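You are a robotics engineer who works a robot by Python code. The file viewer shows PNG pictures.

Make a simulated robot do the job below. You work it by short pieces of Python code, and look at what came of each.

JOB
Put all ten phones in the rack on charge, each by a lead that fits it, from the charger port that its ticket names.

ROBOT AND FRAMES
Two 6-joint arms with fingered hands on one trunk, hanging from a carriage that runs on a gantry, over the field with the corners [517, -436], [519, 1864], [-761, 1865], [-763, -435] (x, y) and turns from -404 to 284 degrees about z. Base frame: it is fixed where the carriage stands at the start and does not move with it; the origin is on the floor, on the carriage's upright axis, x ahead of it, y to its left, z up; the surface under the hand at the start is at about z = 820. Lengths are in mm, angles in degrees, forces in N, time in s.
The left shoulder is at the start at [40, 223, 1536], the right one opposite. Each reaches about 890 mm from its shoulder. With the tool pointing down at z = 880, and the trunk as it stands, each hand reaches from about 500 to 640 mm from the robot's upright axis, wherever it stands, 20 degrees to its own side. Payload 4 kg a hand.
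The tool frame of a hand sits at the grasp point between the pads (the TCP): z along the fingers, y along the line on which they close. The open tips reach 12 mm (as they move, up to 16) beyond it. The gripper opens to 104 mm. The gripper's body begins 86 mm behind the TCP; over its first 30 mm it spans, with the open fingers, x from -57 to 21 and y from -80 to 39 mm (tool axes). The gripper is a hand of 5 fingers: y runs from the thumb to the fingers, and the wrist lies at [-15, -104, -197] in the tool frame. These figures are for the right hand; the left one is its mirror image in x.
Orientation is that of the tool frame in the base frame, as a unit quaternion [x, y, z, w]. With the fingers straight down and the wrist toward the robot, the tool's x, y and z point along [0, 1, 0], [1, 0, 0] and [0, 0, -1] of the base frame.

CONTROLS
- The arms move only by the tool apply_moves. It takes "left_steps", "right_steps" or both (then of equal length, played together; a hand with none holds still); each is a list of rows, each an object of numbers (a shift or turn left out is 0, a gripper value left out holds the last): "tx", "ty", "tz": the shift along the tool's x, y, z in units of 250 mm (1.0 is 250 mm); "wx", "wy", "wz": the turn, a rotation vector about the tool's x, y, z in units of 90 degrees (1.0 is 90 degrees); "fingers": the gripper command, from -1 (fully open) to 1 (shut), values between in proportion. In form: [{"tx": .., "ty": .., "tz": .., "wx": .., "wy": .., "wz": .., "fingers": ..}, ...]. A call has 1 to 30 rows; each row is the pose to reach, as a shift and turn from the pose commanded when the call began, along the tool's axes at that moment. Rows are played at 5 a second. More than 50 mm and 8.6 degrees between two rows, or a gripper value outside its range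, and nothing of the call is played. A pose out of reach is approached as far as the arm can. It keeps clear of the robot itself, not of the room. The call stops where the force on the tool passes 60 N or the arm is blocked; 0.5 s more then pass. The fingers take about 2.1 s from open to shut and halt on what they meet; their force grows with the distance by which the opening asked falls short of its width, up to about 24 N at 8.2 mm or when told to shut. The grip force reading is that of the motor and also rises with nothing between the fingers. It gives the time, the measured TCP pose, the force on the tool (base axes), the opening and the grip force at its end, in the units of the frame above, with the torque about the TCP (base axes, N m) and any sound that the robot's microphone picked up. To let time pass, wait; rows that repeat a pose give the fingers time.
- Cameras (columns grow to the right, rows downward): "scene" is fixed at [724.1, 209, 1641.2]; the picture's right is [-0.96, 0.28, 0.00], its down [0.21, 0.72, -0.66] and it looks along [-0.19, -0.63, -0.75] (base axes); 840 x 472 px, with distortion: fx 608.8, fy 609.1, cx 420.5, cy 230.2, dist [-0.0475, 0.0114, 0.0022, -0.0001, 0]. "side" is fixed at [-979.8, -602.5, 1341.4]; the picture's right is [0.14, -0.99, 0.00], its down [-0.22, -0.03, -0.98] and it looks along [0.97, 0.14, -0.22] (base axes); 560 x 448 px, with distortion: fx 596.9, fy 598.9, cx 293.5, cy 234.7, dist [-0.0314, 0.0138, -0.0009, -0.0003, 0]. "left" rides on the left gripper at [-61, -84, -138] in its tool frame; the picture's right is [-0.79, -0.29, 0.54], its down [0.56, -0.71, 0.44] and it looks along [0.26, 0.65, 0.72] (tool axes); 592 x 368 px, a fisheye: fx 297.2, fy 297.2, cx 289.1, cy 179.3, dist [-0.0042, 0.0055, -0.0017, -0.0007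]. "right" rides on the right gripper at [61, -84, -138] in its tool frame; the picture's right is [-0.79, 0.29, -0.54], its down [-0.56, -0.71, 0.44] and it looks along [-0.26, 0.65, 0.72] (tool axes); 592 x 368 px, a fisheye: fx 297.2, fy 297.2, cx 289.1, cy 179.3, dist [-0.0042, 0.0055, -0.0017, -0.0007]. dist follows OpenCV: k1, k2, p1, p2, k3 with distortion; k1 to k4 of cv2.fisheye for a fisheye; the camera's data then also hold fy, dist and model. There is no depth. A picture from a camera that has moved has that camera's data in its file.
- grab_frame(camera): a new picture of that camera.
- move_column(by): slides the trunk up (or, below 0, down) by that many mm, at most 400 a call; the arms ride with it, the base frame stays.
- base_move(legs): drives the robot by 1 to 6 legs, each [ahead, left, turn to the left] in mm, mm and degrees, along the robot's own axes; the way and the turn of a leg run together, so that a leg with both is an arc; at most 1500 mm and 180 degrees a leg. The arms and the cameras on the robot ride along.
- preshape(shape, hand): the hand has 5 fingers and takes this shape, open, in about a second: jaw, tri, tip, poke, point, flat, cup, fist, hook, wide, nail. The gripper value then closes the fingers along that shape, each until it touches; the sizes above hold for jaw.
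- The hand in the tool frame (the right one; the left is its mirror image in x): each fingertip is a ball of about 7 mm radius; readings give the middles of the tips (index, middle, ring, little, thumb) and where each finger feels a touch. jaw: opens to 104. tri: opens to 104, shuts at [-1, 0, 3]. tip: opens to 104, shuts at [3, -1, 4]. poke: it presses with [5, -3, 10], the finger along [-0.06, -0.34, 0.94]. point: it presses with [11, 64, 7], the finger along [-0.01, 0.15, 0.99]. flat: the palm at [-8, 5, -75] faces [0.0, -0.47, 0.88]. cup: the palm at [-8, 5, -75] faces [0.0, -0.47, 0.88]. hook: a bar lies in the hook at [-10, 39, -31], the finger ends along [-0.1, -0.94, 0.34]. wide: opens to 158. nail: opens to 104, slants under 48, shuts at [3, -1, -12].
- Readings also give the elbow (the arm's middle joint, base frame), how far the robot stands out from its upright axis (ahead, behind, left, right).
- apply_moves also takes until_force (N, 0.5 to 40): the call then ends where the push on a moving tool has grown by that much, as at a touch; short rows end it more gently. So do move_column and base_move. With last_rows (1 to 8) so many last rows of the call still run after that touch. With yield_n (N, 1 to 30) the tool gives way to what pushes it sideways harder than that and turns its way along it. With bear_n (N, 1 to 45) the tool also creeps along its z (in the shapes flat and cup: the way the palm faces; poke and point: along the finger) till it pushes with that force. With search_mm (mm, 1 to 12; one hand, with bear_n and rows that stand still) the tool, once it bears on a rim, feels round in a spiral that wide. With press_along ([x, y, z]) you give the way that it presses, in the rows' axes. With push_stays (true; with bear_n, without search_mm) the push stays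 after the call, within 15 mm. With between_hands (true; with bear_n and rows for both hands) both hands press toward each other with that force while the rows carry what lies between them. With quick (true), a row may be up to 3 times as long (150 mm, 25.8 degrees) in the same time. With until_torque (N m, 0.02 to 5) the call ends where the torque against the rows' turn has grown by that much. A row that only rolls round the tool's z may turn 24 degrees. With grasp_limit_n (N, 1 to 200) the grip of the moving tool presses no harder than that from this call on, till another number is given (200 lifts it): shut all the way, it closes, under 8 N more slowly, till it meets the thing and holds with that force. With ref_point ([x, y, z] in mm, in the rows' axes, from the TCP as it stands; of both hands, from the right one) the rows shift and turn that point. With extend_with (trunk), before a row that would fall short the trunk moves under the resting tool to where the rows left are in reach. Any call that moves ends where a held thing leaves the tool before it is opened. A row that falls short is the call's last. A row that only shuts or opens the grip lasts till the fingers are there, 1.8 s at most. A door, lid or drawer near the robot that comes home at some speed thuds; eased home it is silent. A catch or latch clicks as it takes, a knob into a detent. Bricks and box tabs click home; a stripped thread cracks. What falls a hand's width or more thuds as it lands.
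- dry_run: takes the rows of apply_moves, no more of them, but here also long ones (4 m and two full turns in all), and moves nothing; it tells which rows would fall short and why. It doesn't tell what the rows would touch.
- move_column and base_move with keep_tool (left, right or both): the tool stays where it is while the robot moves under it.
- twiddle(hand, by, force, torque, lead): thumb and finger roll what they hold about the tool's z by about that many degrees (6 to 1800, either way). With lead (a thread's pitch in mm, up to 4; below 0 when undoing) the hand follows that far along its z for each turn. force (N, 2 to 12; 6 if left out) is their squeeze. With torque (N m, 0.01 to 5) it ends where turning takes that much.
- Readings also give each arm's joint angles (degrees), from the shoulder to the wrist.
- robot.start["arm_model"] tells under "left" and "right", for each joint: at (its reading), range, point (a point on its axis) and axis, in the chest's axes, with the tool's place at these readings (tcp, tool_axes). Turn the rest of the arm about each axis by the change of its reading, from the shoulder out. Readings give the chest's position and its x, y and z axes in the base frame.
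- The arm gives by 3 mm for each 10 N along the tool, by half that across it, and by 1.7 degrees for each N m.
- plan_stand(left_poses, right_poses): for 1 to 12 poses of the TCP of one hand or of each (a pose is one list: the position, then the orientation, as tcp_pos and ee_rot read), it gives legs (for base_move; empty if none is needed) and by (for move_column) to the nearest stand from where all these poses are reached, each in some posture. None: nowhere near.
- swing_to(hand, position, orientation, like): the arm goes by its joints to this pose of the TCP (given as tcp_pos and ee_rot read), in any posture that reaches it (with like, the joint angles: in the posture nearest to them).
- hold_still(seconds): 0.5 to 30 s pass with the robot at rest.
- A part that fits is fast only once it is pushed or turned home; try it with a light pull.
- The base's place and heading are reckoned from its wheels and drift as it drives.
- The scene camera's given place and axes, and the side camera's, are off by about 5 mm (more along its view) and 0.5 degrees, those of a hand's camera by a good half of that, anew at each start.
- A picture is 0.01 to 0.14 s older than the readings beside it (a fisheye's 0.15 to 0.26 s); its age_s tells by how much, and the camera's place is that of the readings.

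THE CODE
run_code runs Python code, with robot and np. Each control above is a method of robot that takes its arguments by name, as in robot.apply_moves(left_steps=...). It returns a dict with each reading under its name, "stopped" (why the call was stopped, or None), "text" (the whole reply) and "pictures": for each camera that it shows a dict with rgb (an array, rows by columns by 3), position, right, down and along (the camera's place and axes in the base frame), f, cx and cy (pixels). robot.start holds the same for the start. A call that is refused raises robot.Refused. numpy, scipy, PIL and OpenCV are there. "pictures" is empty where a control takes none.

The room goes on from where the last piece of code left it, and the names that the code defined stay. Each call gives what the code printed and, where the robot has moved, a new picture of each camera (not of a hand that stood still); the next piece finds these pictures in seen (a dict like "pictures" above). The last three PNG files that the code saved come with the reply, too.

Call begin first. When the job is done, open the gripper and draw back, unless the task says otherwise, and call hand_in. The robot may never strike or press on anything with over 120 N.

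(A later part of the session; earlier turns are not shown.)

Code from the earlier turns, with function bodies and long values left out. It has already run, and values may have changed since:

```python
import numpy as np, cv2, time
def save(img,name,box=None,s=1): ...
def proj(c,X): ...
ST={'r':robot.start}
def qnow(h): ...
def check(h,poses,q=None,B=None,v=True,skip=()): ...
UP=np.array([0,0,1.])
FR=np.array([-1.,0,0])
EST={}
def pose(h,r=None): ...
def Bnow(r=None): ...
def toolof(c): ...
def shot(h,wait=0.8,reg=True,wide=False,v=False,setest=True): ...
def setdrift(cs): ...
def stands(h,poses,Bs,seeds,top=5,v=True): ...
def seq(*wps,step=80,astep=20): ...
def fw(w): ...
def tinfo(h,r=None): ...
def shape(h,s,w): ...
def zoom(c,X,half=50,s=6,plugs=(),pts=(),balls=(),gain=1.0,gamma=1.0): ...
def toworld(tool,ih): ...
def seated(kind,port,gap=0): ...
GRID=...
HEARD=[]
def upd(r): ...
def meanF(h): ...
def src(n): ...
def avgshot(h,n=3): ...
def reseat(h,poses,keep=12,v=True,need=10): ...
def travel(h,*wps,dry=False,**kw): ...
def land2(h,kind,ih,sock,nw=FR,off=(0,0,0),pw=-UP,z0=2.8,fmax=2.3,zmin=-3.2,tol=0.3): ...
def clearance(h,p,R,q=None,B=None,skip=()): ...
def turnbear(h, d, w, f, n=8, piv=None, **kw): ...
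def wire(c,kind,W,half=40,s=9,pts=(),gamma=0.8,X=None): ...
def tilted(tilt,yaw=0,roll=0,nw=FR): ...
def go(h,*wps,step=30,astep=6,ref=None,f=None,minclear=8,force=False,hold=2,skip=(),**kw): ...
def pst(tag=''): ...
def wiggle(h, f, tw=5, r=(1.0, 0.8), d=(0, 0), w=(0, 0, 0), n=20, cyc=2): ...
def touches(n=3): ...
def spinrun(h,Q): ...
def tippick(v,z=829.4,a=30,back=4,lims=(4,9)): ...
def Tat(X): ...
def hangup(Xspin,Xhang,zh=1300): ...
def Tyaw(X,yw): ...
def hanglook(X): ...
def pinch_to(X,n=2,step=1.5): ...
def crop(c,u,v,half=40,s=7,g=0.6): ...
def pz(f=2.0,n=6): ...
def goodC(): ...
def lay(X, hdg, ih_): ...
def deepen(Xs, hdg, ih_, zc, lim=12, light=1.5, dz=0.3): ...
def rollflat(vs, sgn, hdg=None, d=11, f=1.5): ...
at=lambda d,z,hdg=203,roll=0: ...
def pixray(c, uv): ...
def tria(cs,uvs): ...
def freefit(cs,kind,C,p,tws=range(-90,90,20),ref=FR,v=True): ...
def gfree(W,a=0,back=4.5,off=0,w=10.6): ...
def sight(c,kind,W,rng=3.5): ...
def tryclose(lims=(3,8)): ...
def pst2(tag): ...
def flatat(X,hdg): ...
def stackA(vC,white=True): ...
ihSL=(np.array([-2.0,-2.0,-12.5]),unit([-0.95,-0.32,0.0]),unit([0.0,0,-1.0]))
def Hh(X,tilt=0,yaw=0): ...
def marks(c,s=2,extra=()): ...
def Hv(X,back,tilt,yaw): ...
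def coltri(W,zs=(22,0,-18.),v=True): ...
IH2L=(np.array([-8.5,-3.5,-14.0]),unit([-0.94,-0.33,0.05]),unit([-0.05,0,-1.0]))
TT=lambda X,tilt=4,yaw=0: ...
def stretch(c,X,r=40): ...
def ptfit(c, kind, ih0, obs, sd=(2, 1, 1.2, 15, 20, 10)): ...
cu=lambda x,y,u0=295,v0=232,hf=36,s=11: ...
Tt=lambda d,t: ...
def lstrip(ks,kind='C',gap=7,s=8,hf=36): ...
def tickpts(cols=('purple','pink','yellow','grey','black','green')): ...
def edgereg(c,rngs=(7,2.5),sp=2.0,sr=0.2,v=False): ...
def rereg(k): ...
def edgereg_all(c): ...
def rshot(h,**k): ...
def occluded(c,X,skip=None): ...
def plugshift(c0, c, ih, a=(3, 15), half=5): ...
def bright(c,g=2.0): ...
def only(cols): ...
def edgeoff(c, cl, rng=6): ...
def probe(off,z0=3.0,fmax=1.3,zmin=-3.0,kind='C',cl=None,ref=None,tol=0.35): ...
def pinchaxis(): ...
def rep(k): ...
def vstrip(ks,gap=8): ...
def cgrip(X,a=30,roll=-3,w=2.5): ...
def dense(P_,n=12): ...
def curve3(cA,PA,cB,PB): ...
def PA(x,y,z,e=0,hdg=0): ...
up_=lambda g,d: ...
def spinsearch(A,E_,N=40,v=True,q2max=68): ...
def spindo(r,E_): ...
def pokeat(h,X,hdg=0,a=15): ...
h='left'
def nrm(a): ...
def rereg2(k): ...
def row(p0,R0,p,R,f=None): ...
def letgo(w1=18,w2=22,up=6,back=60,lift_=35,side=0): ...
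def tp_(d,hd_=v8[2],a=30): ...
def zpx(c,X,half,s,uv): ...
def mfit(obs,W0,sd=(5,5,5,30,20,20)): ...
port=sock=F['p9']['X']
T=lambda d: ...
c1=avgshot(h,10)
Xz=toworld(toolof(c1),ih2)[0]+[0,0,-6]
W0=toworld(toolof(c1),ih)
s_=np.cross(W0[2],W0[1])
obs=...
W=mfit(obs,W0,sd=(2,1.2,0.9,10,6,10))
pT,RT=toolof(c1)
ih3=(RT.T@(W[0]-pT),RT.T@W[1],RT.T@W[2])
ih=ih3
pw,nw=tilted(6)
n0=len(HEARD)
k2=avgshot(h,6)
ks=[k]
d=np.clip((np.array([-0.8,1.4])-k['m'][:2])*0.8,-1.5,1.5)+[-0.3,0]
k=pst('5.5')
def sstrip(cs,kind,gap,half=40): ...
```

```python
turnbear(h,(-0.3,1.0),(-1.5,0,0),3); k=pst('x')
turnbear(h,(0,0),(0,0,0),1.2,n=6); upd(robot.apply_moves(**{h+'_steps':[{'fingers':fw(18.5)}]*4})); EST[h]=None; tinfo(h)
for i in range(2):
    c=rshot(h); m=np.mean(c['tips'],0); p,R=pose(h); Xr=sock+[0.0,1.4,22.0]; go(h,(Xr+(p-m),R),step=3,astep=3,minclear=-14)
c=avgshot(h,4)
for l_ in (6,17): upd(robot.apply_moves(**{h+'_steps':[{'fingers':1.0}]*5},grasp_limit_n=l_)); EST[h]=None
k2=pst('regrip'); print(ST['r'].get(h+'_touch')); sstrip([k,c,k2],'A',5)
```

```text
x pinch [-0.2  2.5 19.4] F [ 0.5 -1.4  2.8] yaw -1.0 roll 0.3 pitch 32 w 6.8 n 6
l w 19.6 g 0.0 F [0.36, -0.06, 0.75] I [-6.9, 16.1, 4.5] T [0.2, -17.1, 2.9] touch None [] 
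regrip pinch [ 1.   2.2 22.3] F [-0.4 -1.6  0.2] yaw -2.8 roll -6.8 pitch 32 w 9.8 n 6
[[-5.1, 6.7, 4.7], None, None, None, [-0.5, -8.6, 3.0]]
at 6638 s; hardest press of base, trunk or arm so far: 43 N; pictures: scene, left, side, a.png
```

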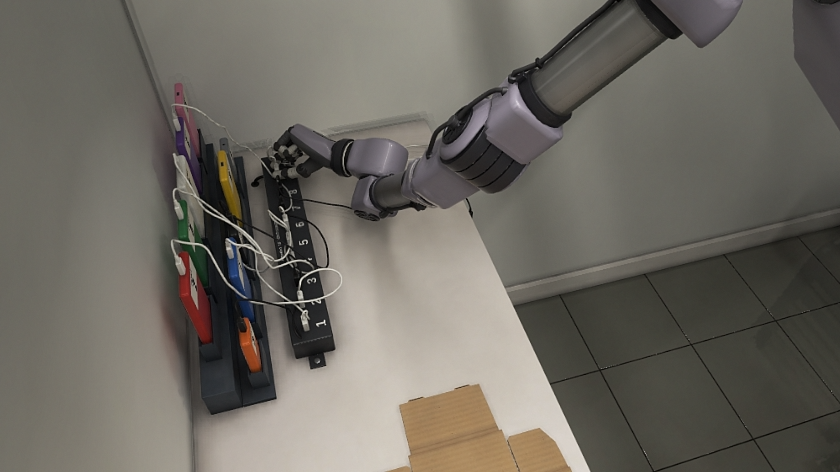

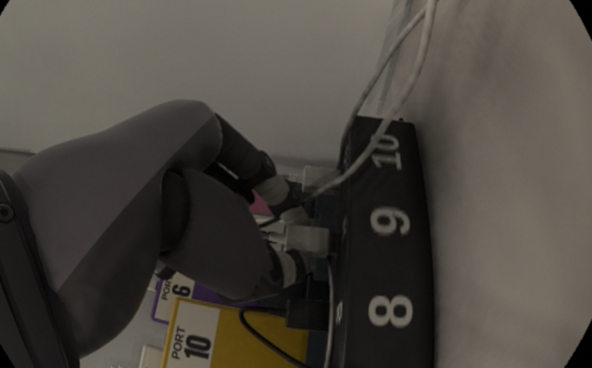

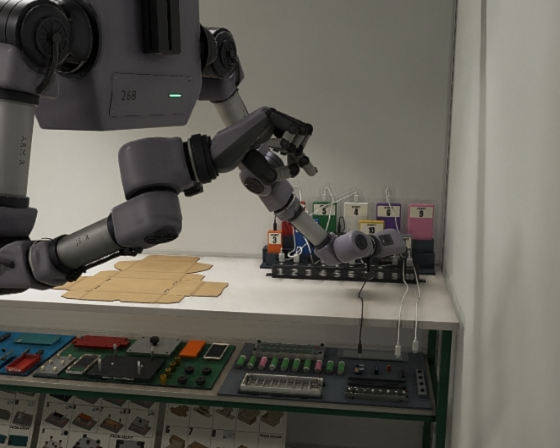

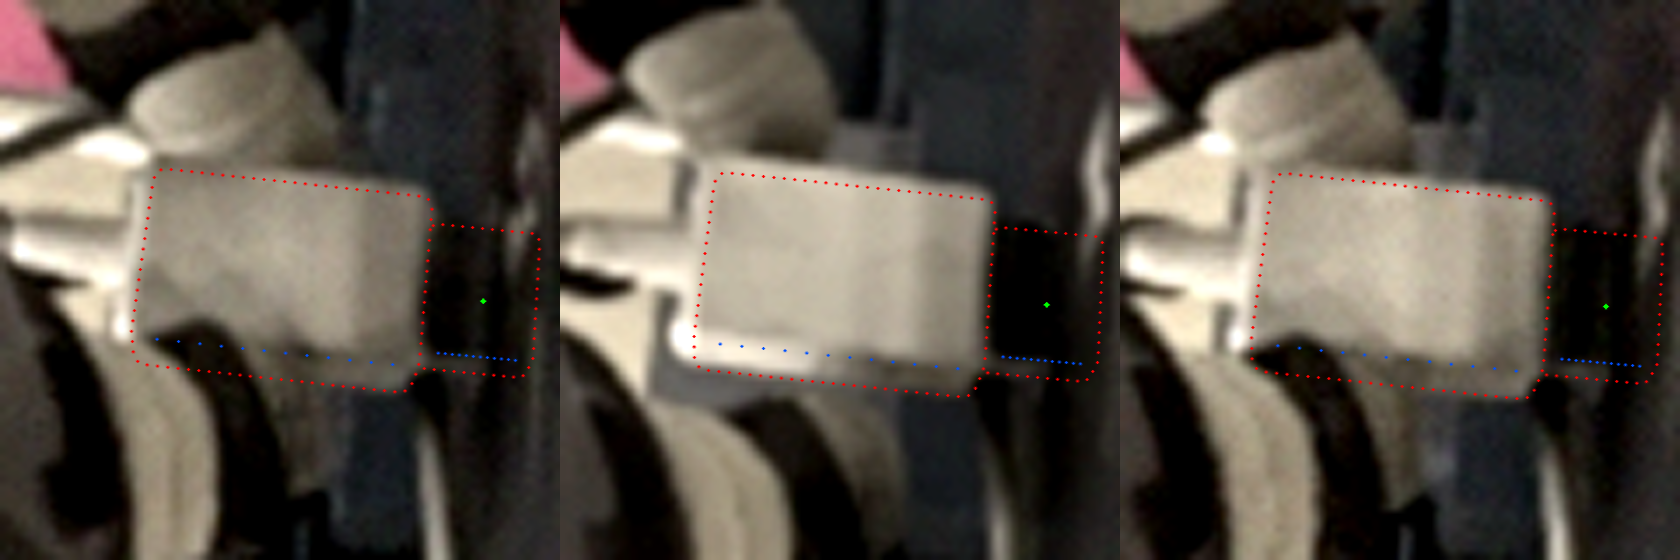

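```python
def driveL(kind,forces,aim,k,tw=3,r=(0.8,0.6),gap=1.5,ff=(-0.15,0.22),dp=0,wmin=None):
    cs=[]; n0=len(HEARD); wmin=wmin or {'A':4,'C':1.0,'O':0.5}[kind]
    for f_ in forces:
        d=np.clip((np.array(aim)-k['m'][:2])*0.8,-2,2)+np.array(ff)*(f_-k['Fm'][2]); rl=np.clip(1.2*np.sign(k['Fm'][1])*max(abs(k['Fm'][1])-0.6,0),-2.5,2.5)
        wiggle(h,f_,tw,r,d,(rl,dp,0),n=14,cyc=2); k=pst(str(f_)); cs.append(k)
        if len(HEARD)>n0: break
        if ST['r'][h+'_grip_width']<wmin or k['Fm'][2]<f_-4: print(' slipping?'); break
    sstrip(cs,kind,gap); return len(HEARD)>n0 and 'snap' in HEARD[-1][1],k
ok,k=driveL('A',(7,10,12.5,14.5),(0.6,1.6),k2); print(ok,HEARD[n0:],ST['r'].get(h+'_touch'),np.round(qnow(h)))
```

```text
7 pinch [ 1.4 -0.2 19.9] F [ 0.4 -2.1  6.4] yaw 1.3 roll 0.5 pitch 32 w 9.4 n 6
10 pinch [ 1.3 -0.5 17.1] F [ 0.3 -2.8  9.1] yaw 2.7 roll 4.9 pitch 31 w 9.1 n 5
>> heard: snap t 6650.0
12.5 pinch [ 0.3  0.3 13. ] F [ 1.  -2.3 11. ] yaw -0.9 roll 7.5 pitch 31 w 9.3 n 3
True [(6650.0, 'heard: snap')] [[-4.9, 10.9, 4.4], None, None, None, [4.7, -1.2, 1.0]] [  0.  36.   0.  22. -96. -44. 121.]
at 6651 s; hardest press of base, trunk or arm so far: 43 N; pictures: scene, left, side, a.png
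```

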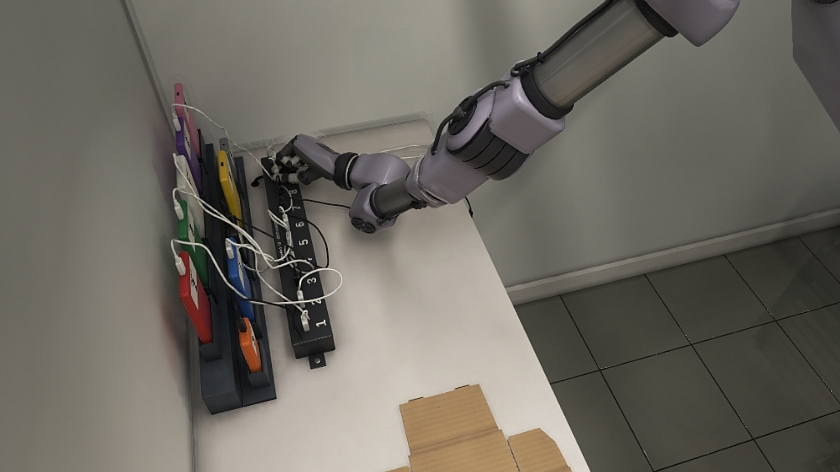

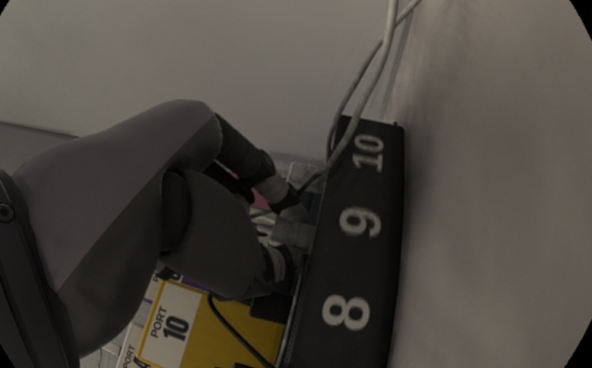

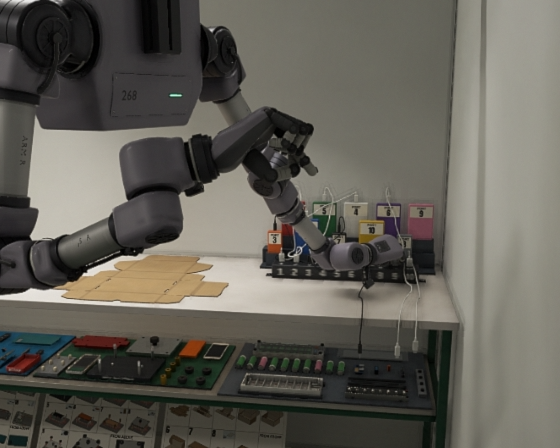

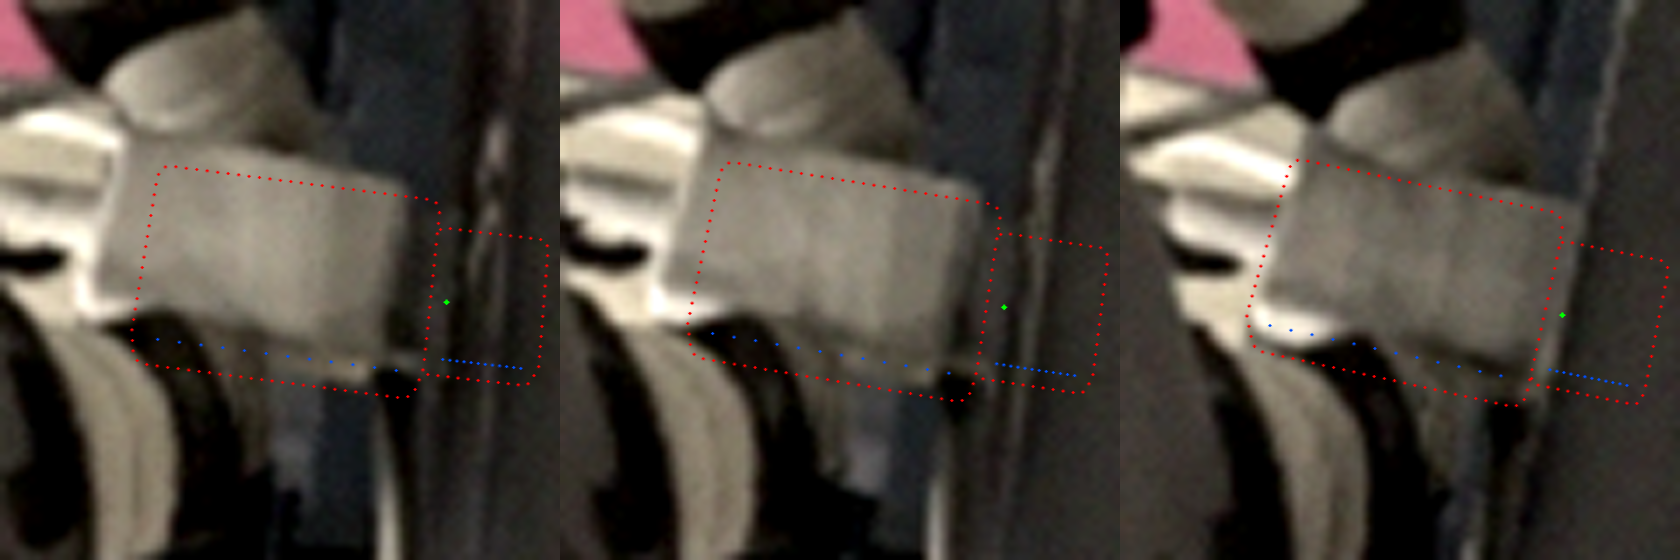

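```python
turnbear(h,(0.5,-1.5),(5,0,0),4,n=8); k=pst('x'); letgo(w1=18,w2=19.5,up=5,back=60,lift_=40); c=avgshot(h,4); print(HEARD[n0:],meanF(h),c['n'])
save(wire(c,'A',seated('A',port,1)[1:],90,6,[port],0.55),'a.png')
```

```text
x pinch [ 0.4  0.8 13. ] F [ 1.1 -2.8  4.4] yaw -0.3 roll 5.2 pitch 32 w 8.4 n 6
l w 18.7 g 0.1 F [1.28, -1.87, 4.88] I [-7.7, 16.0, 4.3] T [0.8, -15.0, 3.1] touch [None, None, None, None, [-3.4, -17.6, 11.5]] [] 
l w 22.6 g 0.0 F [-0.64, -1.9, 2.77] I [-7.4, 17.0, 5.0] T [0.2, -17.5, 2.8] touch [[-4.6, 11.5, 2.9], None, None, None, None] [] 
[(6650.0, 'heard: snap')] [-0.35 -0.02  0.2 ] 7
at 6665 s; hardest press of base, trunk or arm so far: 43 N; pictures: scene, left, side, a.png
```

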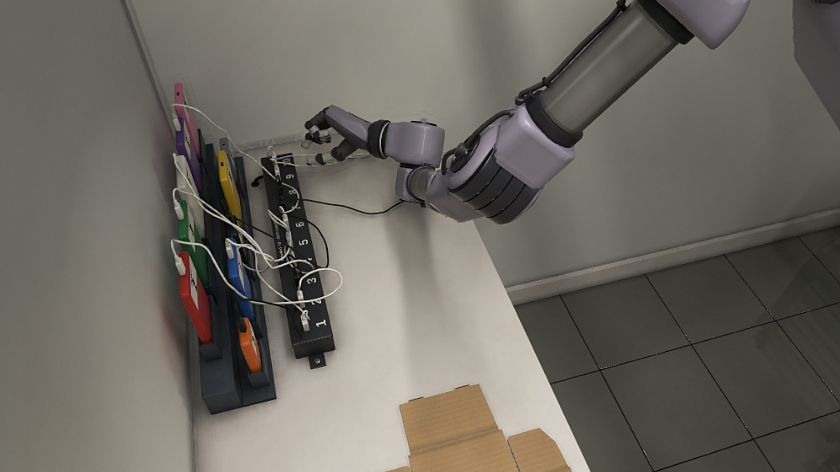

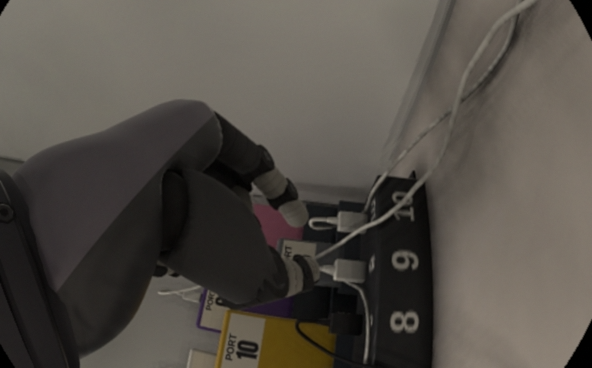

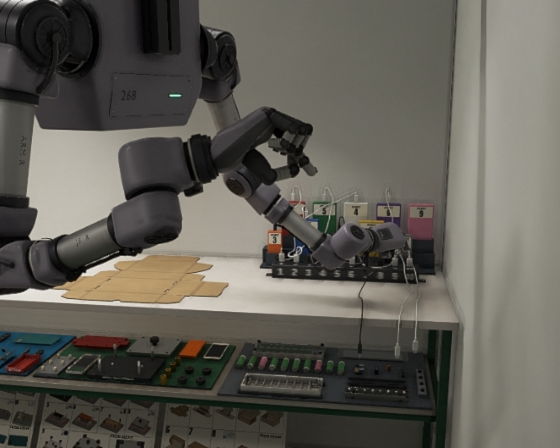

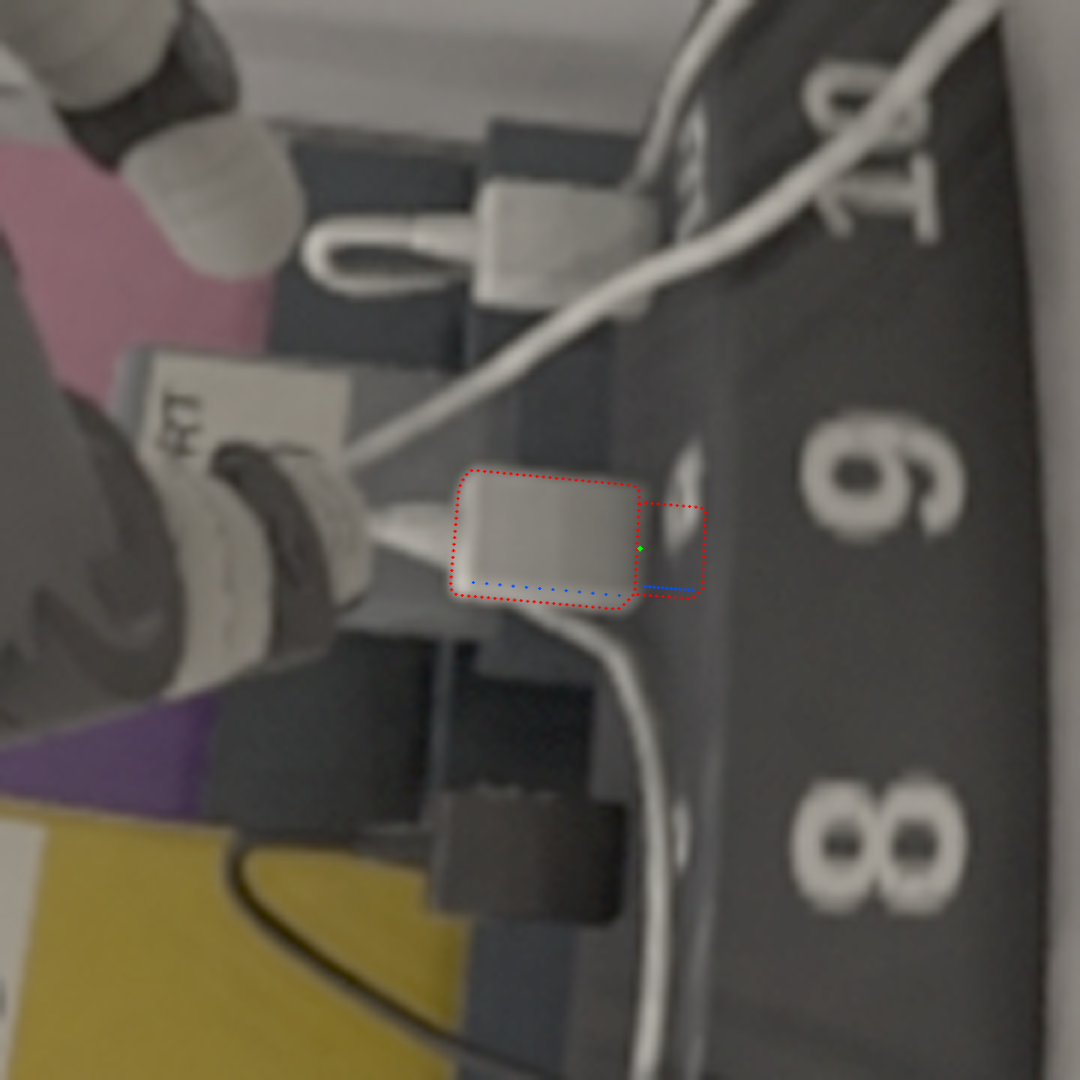

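```python
for n in ['Hh','Hv','gfree','tryclose','sight','coltri','cgrip','squeeze','pst2','edgeoff','only','lstrip','vstrip','pinchaxis','rep','plugshift']:
    try: print(src(n)); print()
    except Exception as e: print(n,e)
print(IH2L,ihSL)
```

```text
#511 def Hh(X,tilt=0,yaw=0):
    i_=ihSL if h=='left' else ihS
    return plugtool(h,i_,np.array(X,float)+tilted(tilt,yaw)[0]*18.25,'C',*tilted(tilt,yaw))


#519 def Hv(X,back,tilt,yaw): p_,R_=Hh(X,tilt,yaw); return p_+back*tilted(tilt,yaw)[1],R_


#468 def gfree(W,a=0,back=4.5,off=0,w=10.6): 
    g=gpose2(h,W[0]-back*W[1],W[1],W[2],a,w); return g[0]-off*g[1][:,2],g[1]


#476 def tryclose(lims=(3,8)):
    for l_ in lims: upd(robot.apply_moves(**{h+'_steps':[{'fingers':1.0}]*6},grasp_limit_n=l_)); EST[h]=None
    c4=avgshot(h); t=touches(); print(*t); return c4,t


#474 def sight(c,kind,W,rng=3.5):
    d=unit(W[0]-c['position']); e1=unit(np.cross(d,UP)); e2=np.cross(d,e1); occ=fingerocc(c,c['hand'],c['ft'])
    f=lambda x,sig:-escore2(c,kind,W[0]+x[0]*e1+x[1]*e2,W[1],W[2],sig,occ)
    x=min([np.array([a,b]) for a in np.arange(-rng,rng+.1,0.5) for b in np.arange(-rng,rng+.1,0.5)],key=lambda x:f(x,0.8)); s_=minimize(f,x,args=(0.6,),method='Nelder-Mead',options=dict(initial_simplex=np.vstack([x,x+0.3*np.eye(2)]),xatol=0.02))
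    X=W[0]+s_.x[0]*e1+s_.x[1]*e2; return proj(c,X),-s_.fun,s_.x


#521 def coltri(W,zs=(22,0,-18.),v=True):
    cs=[]; z0=0
    for z in zs:
        col(h,z-z0); z0=z; upd(robot.hold_still(seconds=0.8)); c=avgshot(h); cs.append(c)
    col(h,-z0); upd(robot.hold_still(seconds=0.8))
    Wq=freefit(cs,'C',W[0],W[1],tws=(-5,5),ref=W[2]); uv=[sight(c,'C',Wq) for c in cs]; X1,e1=tria(cs,[u_[0] for u_ in uv])
    P0=np.mean([c['position']-z*UP for c,z in zip(cs,zs)],0); cs2=[dict(c,position=P0+z*UP,right=cs[1]['right'],down=cs[1]['down'],along=cs[1]['along']) for c,z in zip(cs,zs)]
    X2,e2=tria(cs2,[u_[0] for u_ in uv]); tl=toolof(cs2[1]); it=lambda X:np.round(tl[1].T@(X-tl[0]),1)
    print('z read',[round(float(c['position'][2]-cs[1]['position'][2]),1) for c in cs],'fit',it(Wq[0]),'read',it(X1),e1,'cmd',it(X2),e2,'axes',np.round(tl[1].T@Wq[1],2),np.round(tl[1].T@Wq[2],2))
    save(np.hstack([wire(k,'C',Wq,40,7,gamma=0.7) for k in cs]),'a.png'); return (X2,Wq[1],Wq[2]),tl,cs


#565 def cgrip(X,a=30,roll=-3,w=2.5):
    g=gpose2(h,X,-UP,FR,a,w); Q=rv([roll*(1 if h=='left' else -1),0,0]); return X+Q@(g[0]-X),Q@g[1]


#309 def squeeze(h,lims,f=3):
    for lim in lims:
        upd(robot.apply_moves(**{h+'_steps':[{'fingers':1.0}]*6},grasp_limit_n=lim,bear_n=f,press_along=dn(h))); EST[h]=None


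#487 def pst2(tag):
    k=pst(tag); p_,R_=mpose(h); t_=np.array(ST['r'][h+'_fingertips']); m=p_+R_@((t_[0]+t_[4])/2)-sock; print('    kin',np.round(m,1),[o[0] for o in observe(k,2,0.8)]); return k


#553 def edgeoff(c,cl,rng=6):
    # offsets (px, inward) of the ticket's top and side edges
    out=[]; X=[F['%d_%s'%(i,cl)]['X'] for i in range(4)]; im=cv2.GaussianBlur(c['rgb'][...,CH[cl]].astype(np.float32),(0,0),0.7)
    for a,b,inw in ((X[0],X[1],-UP),(X[1],X[1]-[0,0,22],np.array([0,1.,0])),(X[0],X[0]-[0,0,22],np.array([0,-1.,0]))):
        o=[]
        for s in np.linspace(0.1,0.9,16):
            P_=a+(b-a)*s; u=proj(c,P_); t=unit(proj(c,P_+0.3*unit(b-a))-u); n=np.array([-t[1],t[0]]); n*=np.sign((proj(c,P_+0.3*inw)-u)@n); ss=np.arange(-rng,rng+.01,0.25); g=np.gradient(map_coordinates(im,(u+ss[:,None]*n)[:,::-1].T,order=1)); m=g.argmax(); w=np.clip(g[max(0,m-5):m+6]-0.5*g[m],0,None); o.append((w@ss[max(0,m-5):m+6])/max(w.sum(),1e-9))
        out.append(round(float(np.median(o)),2))
    return out


#553 def only(cols): return tuple(a[np.isin(TPall[3],cols)] for a in TPall)


#543 def lstrip(ks,kind='C',gap=7,s=8,hf=36): save(np.hstack([wire(stretch(k,sock+[0,0,20],22),kind,seated(kind,sock,gap)[1:],hf,s,[sock],gamma=1.0) for k in ks]),'a.png')


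#561 def vstrip(ks,gap=8): save(np.hstack([wire(stretch(k,sock+[0,0,14],30),'C',seated('C',sock,gap)[1:],40,7,[sock],gamma=0.9) for k in ks]),'a.png')


#560 def pinchaxis():
    p,R=pose(h); t_=np.array(ST['r'][h+'_fingertips']); a=unit(R@(t_[4]-t_[0])); return a*np.sign(a[1])


#561 def rep(k): print('   ',ST['r'].get(h+'_touch')[::4] if ST['r'].get(h+'_touch') else None,edgeoff(k,'purple')); ks.append(k)


#551 def plugshift(c0,c,ih,a=(3,15),half=5):
    # image shift of the plug's front part, by its face only
    ct=toolcam(c0); C,p,n=ih; s_=np.cross(n,p); poly=np.array([proj(ct,C+u*p+v*s_+2.9*n) for u,v in ((a[0],-5.8),(a[0],4.5),(a[1],3.5),(a[1],-5.8))]); m=np.zeros(c0['rgb'].shape[:2],np.uint8); cv2.fillPoly(m,[np.round(poly).astype(np.int32)],1); ys,xs=np.nonzero(m)
    g=lambda k:cv2.GaussianBlur(k['rgb'].astype(np.float32).mean(2),(0,0),0.6); A=g(c0); B=g(c); hp=lambda im:im-cv2.GaussianBlur(im,(0,0),2.0); A=hp(A); B=hp(B); t=A[ys,xs]; t=(t-t.mean())/t.std()
    def f(d): b=map_coordinates(B,[ys+d[1],xs+d[0]],order=1); return -np.mean(t*(b-b.mean())/b.std())
    d=min([np.array([u,v],float) for u in np.arange(-half,half+.1,0.5) for v in np.arange(-half,half+.1,0.5)],key=f); s=minimize(f,d,method='Nelder-Mead',options=dict(initial_simplex=np.vstack([d,d+0.3*np.eye(2)]),xatol=0.02)); return np.round(s.x,2),round(-s.fun,2)


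(array([ -8.5,  -3.5, -14. ]), array([-0.94, -0.33,  0.05]), array([-0.05,  0.  , -1.  ])) (array([ -2. ,  -2. , -12.5]), array([-0.95, -0.32,  0.  ]), array([ 0.,  0., -1.]))
at 6665 s; hardest press of base, trunk or arm so far: 43 N; pictures: none, as the robot has not moved
```

```python
p_,R_=pose(h); go(h,(p_+[-70,15,60],R_),step=12,minclear=0); shape(h,'nail',24); EST[h]=None
sd_=shot('side',wait=0)
for uv in ((399,352),(415,346),(360,348)):
    d_=pixray(sd_,np.array(uv,float)); print(np.round(sd_['position']+d_*(400-sd_['position'][0])/d_[0]))
ps=seq(Hh((300,-640,880),15),Hh((310,-640,780),10),Hh((355,-640,735),5),Hh((395,-640,735),5))
out=stands(h,ps,GRID[h],[np.array([0,20,0,70,-70,-70,30.]),qnow(h)],top=6)
save(zoom(sd_,np.array([400,-640,760.]),50,12),'a.png')
```

```text
[ 400. -669.  745.]
[ 400. -707.  762.]
[ 400. -574.  750.]
22 [ -50. -220. 1340. -120.] margin 22 clear 145 q5 81 [-29  13  90 -79 -85  52] [-10  15  28 -90 -81  90]
22 [ -50. -220. 1340. -120.] margin 22 clear 145 q5 81 [-29  13  90 -79 -85  52] [-10  15  28 -90 -81  90]
21 [   0. -170. 1340. -130.] margin 21 clear 133 q5 84 [-27  15  88 -71 -94  52] [ -8  16  26 -81 -84  89]
21 [   0. -170. 1340. -130.] margin 21 clear 133 q5 84 [-27  15  88 -72 -94  52] [ -8  16  26 -81 -84  89]
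21 [ -50. -220. 1340. -130.] margin 21 clear 149 q5 84 [-38  17  93 -69 -94  59] [-17  16  30 -79 -84  93]
21 [ -50. -220. 1340. -130.] margin 21 clear 149 q5 84 [-38  17  93 -69 -94  59] [-17  16  30 -79 -84  93]
at 6670 s; hardest press of base, trunk or arm so far: 43 N; pictures: scene, left, side, a.png
```

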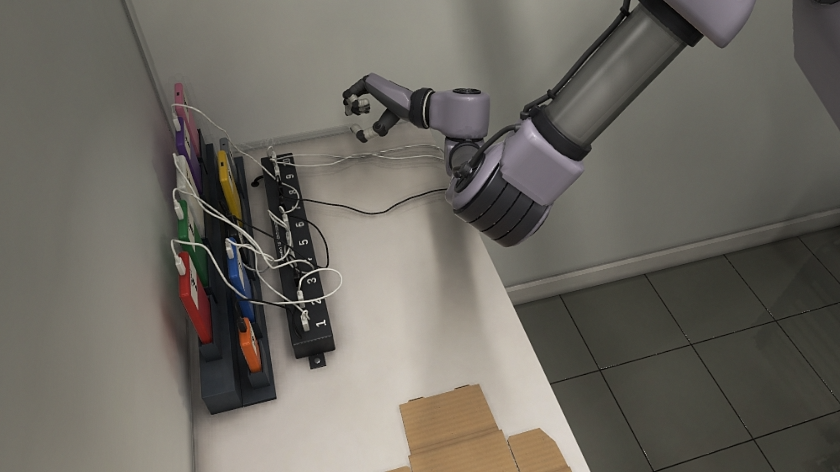

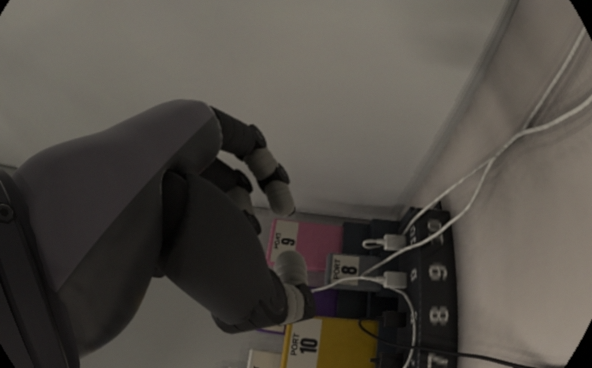

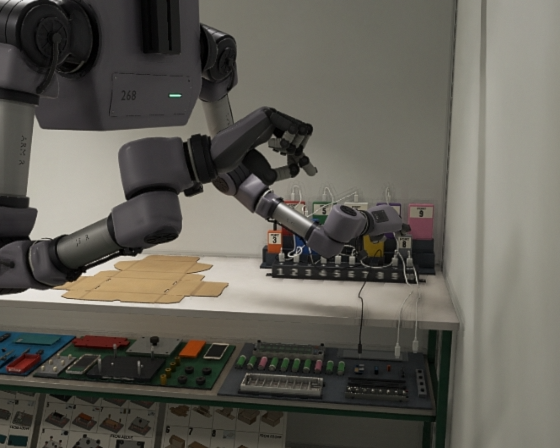

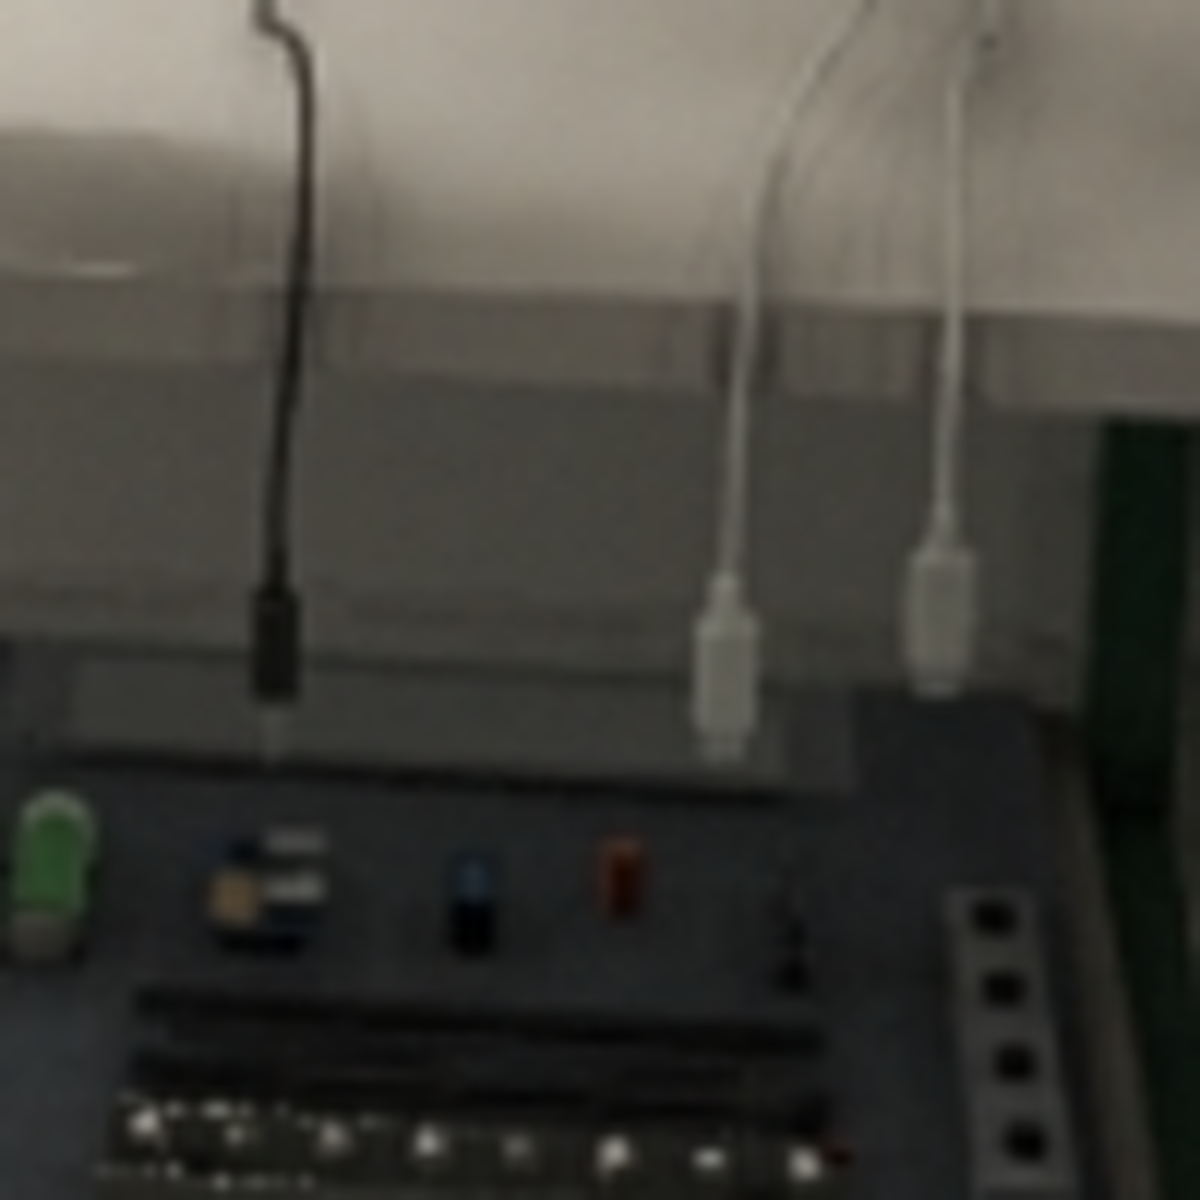

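```python
X0=np.array([400,-668,745.])
travel(h,Hh((450,-630,980),15),Hh((300,-640,900),15),minclear=10)
ps=seq(Hh((300,-640,900),15),Hv(X0,90,10,0),Hv(X0,45,5,-20),Hv(X0,45,5,15),Hv(X0,0,25,0),Hv(X0,0,25,-25)); print([clearance(h,*g)[:3] for g in ps])
reseat(h,ps,keep=20,need=12); EST[h]=None
c1=rshot(h,wide=True); print(c1['n'],Bnow(),np.round(qnow(h)))
if c1['n']>=5: setdrift([c1])
cs=[]
for g in (Hv(X0+[0,0,20],85,10,0),Hv(X0,45,5,0)):
    go(h,g,step=15,minclear=10); upd(robot.hold_still(seconds=0.8)); cs.append(avgshot(h,4))
print([(k['n'],np.round(proj(k,X0))) for k in cs])
save(np.hstack([zoom(k,X0,80,5,pts=[X0],gamma=0.6) for k in cs]),'a.png')
```

```text
stand None poses 6 score 14 [   9   -5   41 -102  -81   63]
[(102.1, 'wally', 6), (88.1, 'wally', 6), (74.1, 'wally', 6), (76.8, 'table', 10), (47.7, 'table', 10), (58.2, 'table', 10), (51.6, 'table', 7), (33.6, 'table', 7), (12.5, 'table', 18), (11.6, 'table', 10), (4.5, 'table', 10)]
reseat 19 [   0. -220. 1340. -130.] way 17 [-34  12  97 -75 -96  51] [-38  22  62 -86 -63  97]
13 [   2.16 -219.96 1339.5  -129.52] [-34.  11.   0.  98. -76. -95.  50.]
drift yaw 0.01 at work [1.98 0.98 0.  ]
[(0, array([371., 263.])), (0, array([322., 256.]))]
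at 6691 s; hardest press of base, trunk or arm so far: 43 N; pictures: scene, right, left, side, a.png
```

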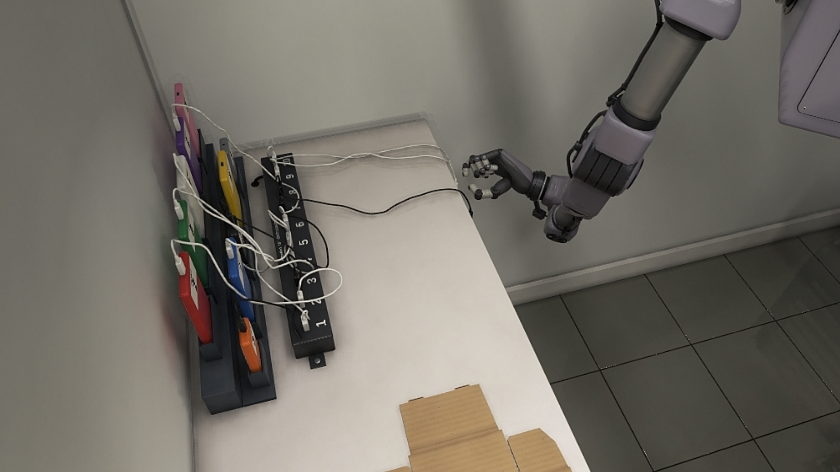

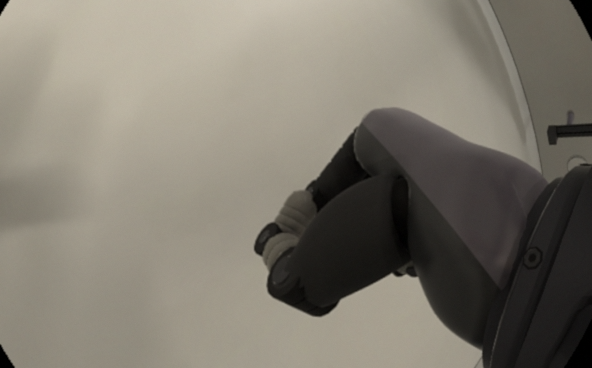

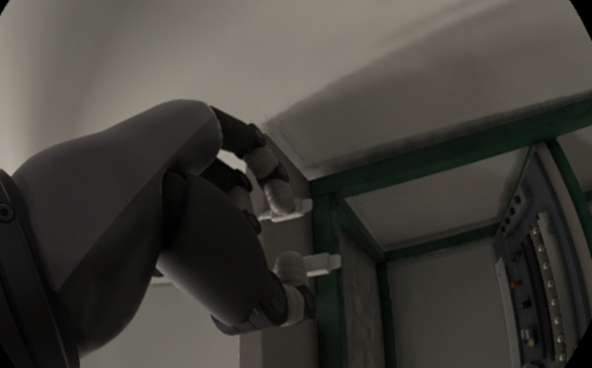

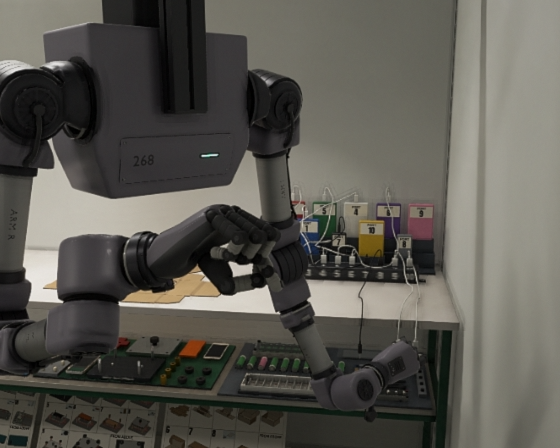

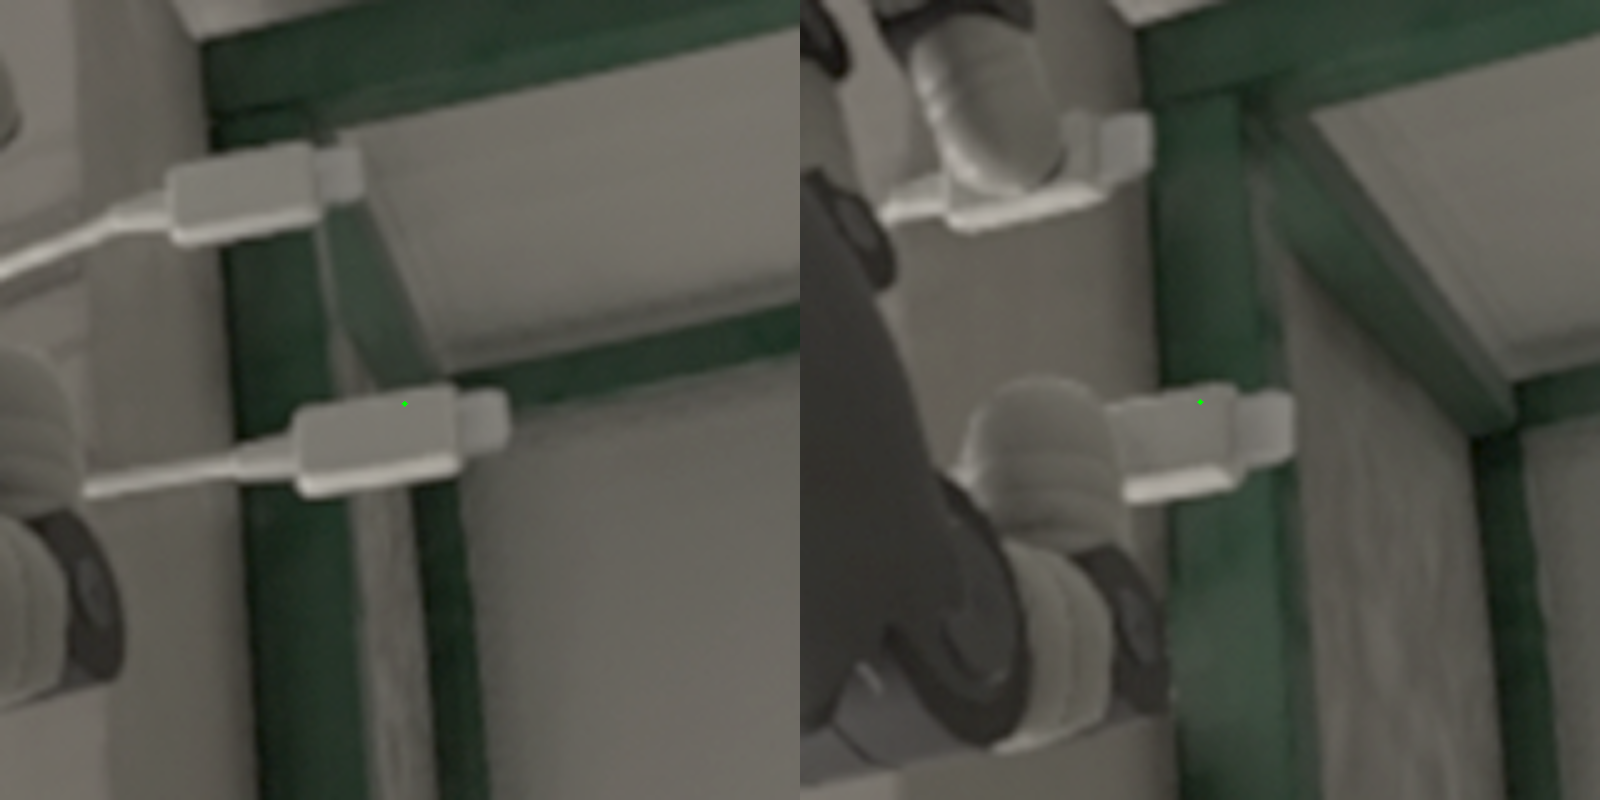

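```python
go(h,Hv(X0+[0,-8,40],60,20,-12),step=15,minclear=10); upd(robot.hold_still(seconds=0.8)); cs.append(avgshot(h,4))
Xc,e1=tria(cs[:2],[zpx(cs[0],X0,80,5,(380,440)),zpx(cs[1],X0,80,5,(342,448))]); print(Xc,e1)
Wp=freefit([cs[0],cs[2]],'C',[402,-663,749],[0,0,-1.],tws=(-20,0,20)); print(Wp)
uv=[sight(c,'C',Wp) for c in cs]; print(uv, tria(cs,[u_[0] for u_ in uv]))
save(np.hstack([wire(k,'C',Wp,40,7,gamma=0.6) for k in cs]),'a.png')
```

```text
[ 386.61 -659.51  747.63] [[-0.0, 0.4], [0.0, -0.5]]
[(0.272, [2.1, -2.0, 9.5, -13.1, -19.0, -6.7]), (0.248, [0.8, -2.8, 11.9, 33.1, -4.7, 0.9]), (0.229, [0.3, 0.0, 2.2, -0.3, 3.9, 1.1])]
(array([ 392.48, -660.98,  746.89]), array([-0.34,  0.08, -0.94]), array([-0.92, -0.24,  0.31]))
[(array([368.55, 270.52]), np.float64(0.3197128619106242), array([ 0.06, -0.02])), (array([316.54, 265.27]), np.float64(0.2575653122117153), array([-0.77,  0.89])), (array([390.67, 268.37]), np.float64(0.2268327810374238), array([-0.33, -0.02]))] (array([ 394.24, -661.19,  746.81]), [[0.5, 0.3], [-0.4, -0.7], [-0.1, 0.4]])
at 6694 s; hardest press of base, trunk or arm so far: 43 N; pictures: scene, left, side, a.png
```

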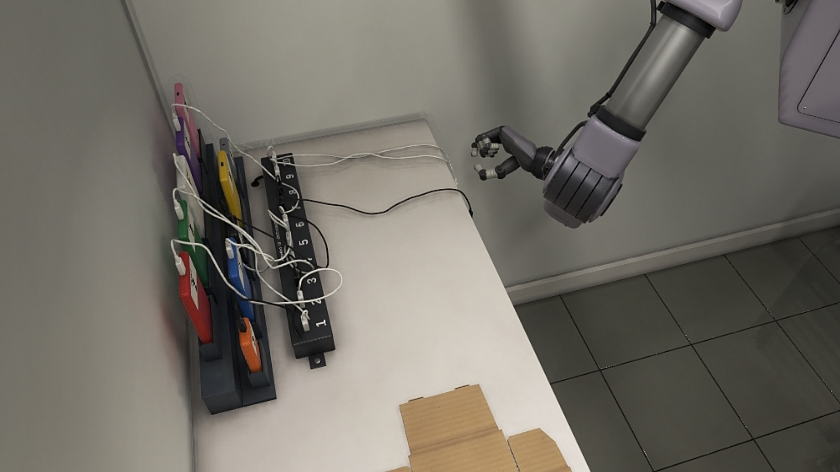

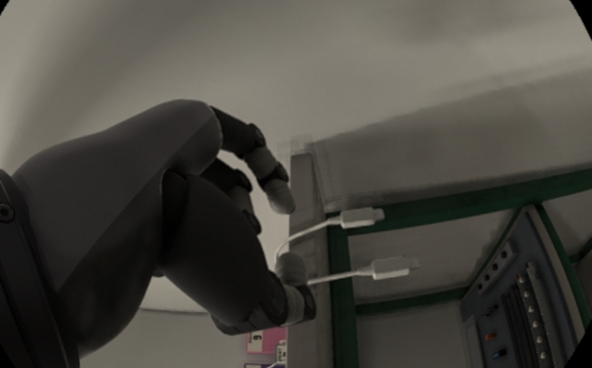

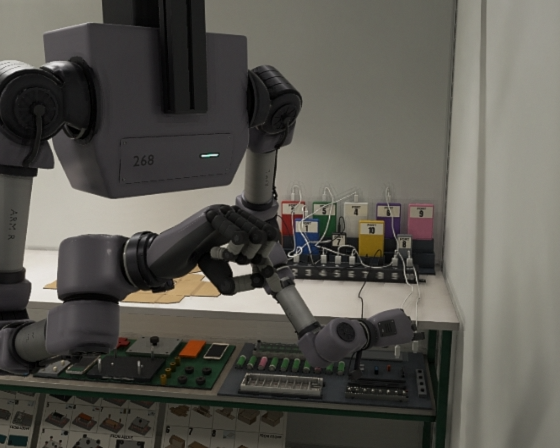

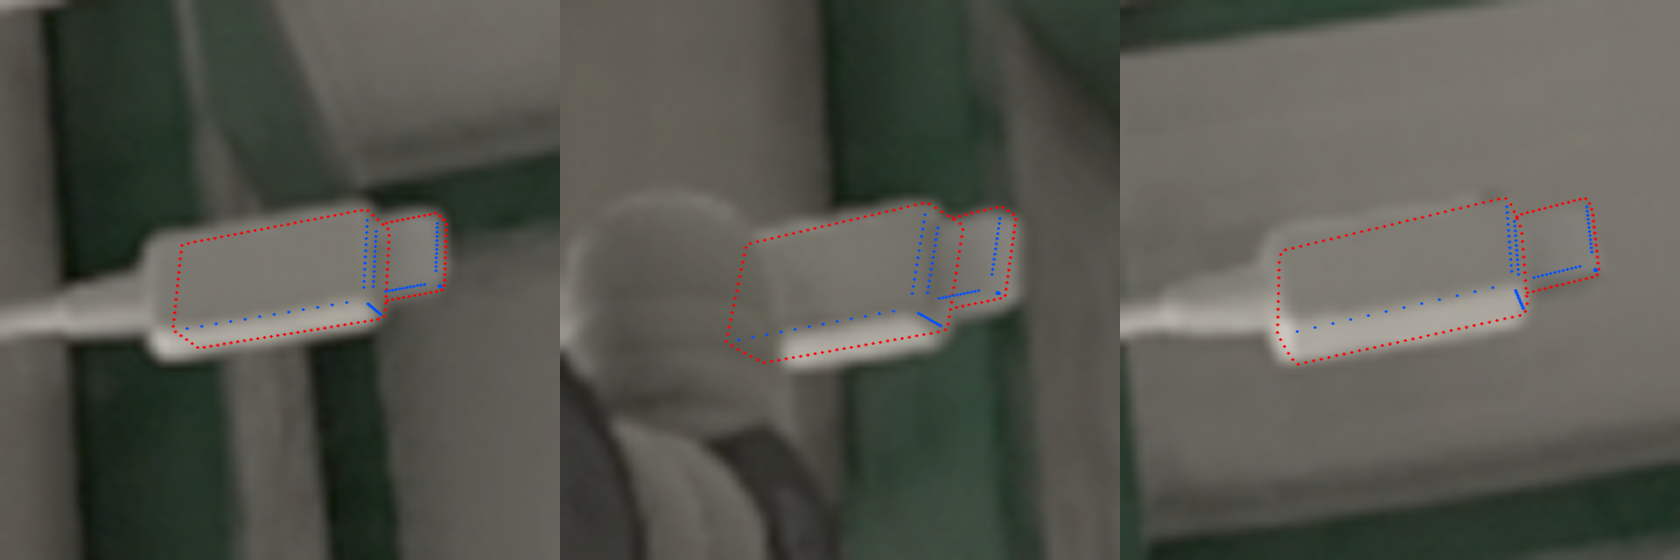

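```python
L_,W_,T_=11.2,5.2,2.8; Xz=Wp[0].copy()
P_=lambda c,l:[(c,k_,zpx(c,Xz,40,7,u)) for k_,u in l]
obs=P_(cs[0],(((-L_,W_,T_),(152,240)),((L_,W_,T_),(368,205)),((L_,-W_,T_),(375,298)),((-L_,-W_,T_),(152,335)),((-L_,-W_,-T_),(160,362)),((L_,-W_,-T_),(380,322))))
obs+=P_(cs[2],(((-L_,W_,T_),(147,228)),((L_,W_,T_),(385,192)),((L_,-W_,T_),(398,285)),((-L_,-W_,T_),(160,322)),((-L_,-W_,-T_),(168,365)),((L_,-W_,-T_),(403,325))))
obs+=P_(cs[1],(((L_,W_,T_),(370,200)),((L_,-W_,T_),(375,318)),((L_,-W_,-T_),(388,350))))
Wp=mfit(obs,(np.array([392,-661,748.]),-UP,FR),sd=(5,5,8,30,4,10)); print(Wp)
save(np.hstack([wire(k,'C',Wp,40,7,gamma=0.6) for k in cs]),'a.png')
for a in (15,20,25,30): g=gfree(Wp,a); print(a,clearance(h,*g)[:3],check(h,seq(pose(h),gfree(Wp,a,off=30),g),v=False))
```

```text
[  0.1  -0.9   2.8 -12.    1.1  -0.4] [-0.2  0.5 -0.   0.5  0.5  0.5  0.4  0.1  0.8 -0.7  0.6  0.3 -0.5  0.2  0.   0.6  1.6  0.1 -0.3 -0.2 -1.6 -1.  -0.  -0.2 -0.2  0.1 -1.1 -1.   0.3 -1.8]
(array([ 389.24, -660.06,  747.92]), array([ 0.02,  0.01, -1.  ]), array([-0.98, -0.21, -0.02]))
15 (20.4, 'table', 7) {'n': 4, 'bad': None, 'margin': 24, 'jump': 14, 'clear': (20.4, 'table', 7, 3), 'q': array([-18.,  15.,   0.,  53., -64., -89.,  72.])}
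20 (19.8, 'table', 7) {'n': 4, 'bad': None, 'margin': 26, 'jump': 10, 'clear': (19.8, 'table', 7, 3), 'q': array([-20.,  16.,   0.,  59., -60., -87.,  73.])}
25 (19.2, 'table', 7) {'n': 4, 'bad': None, 'margin': 27, 'jump': 9, 'clear': (19.2, 'table', 7, 3), 'q': array([-23.,  17.,   0.,  64., -56., -85.,  73.])}
30 (17.1, 'table', 18) {'n': 4, 'bad': None, 'margin': 28, 'jump': 11, 'clear': (17.1, 'table', 18, 3), 'q': array([-25.,  18.,   0.,  69., -53., -84.,  74.])}
at 6694 s; hardest press of base, trunk or arm so far: 43 N; pictures: a.png
```

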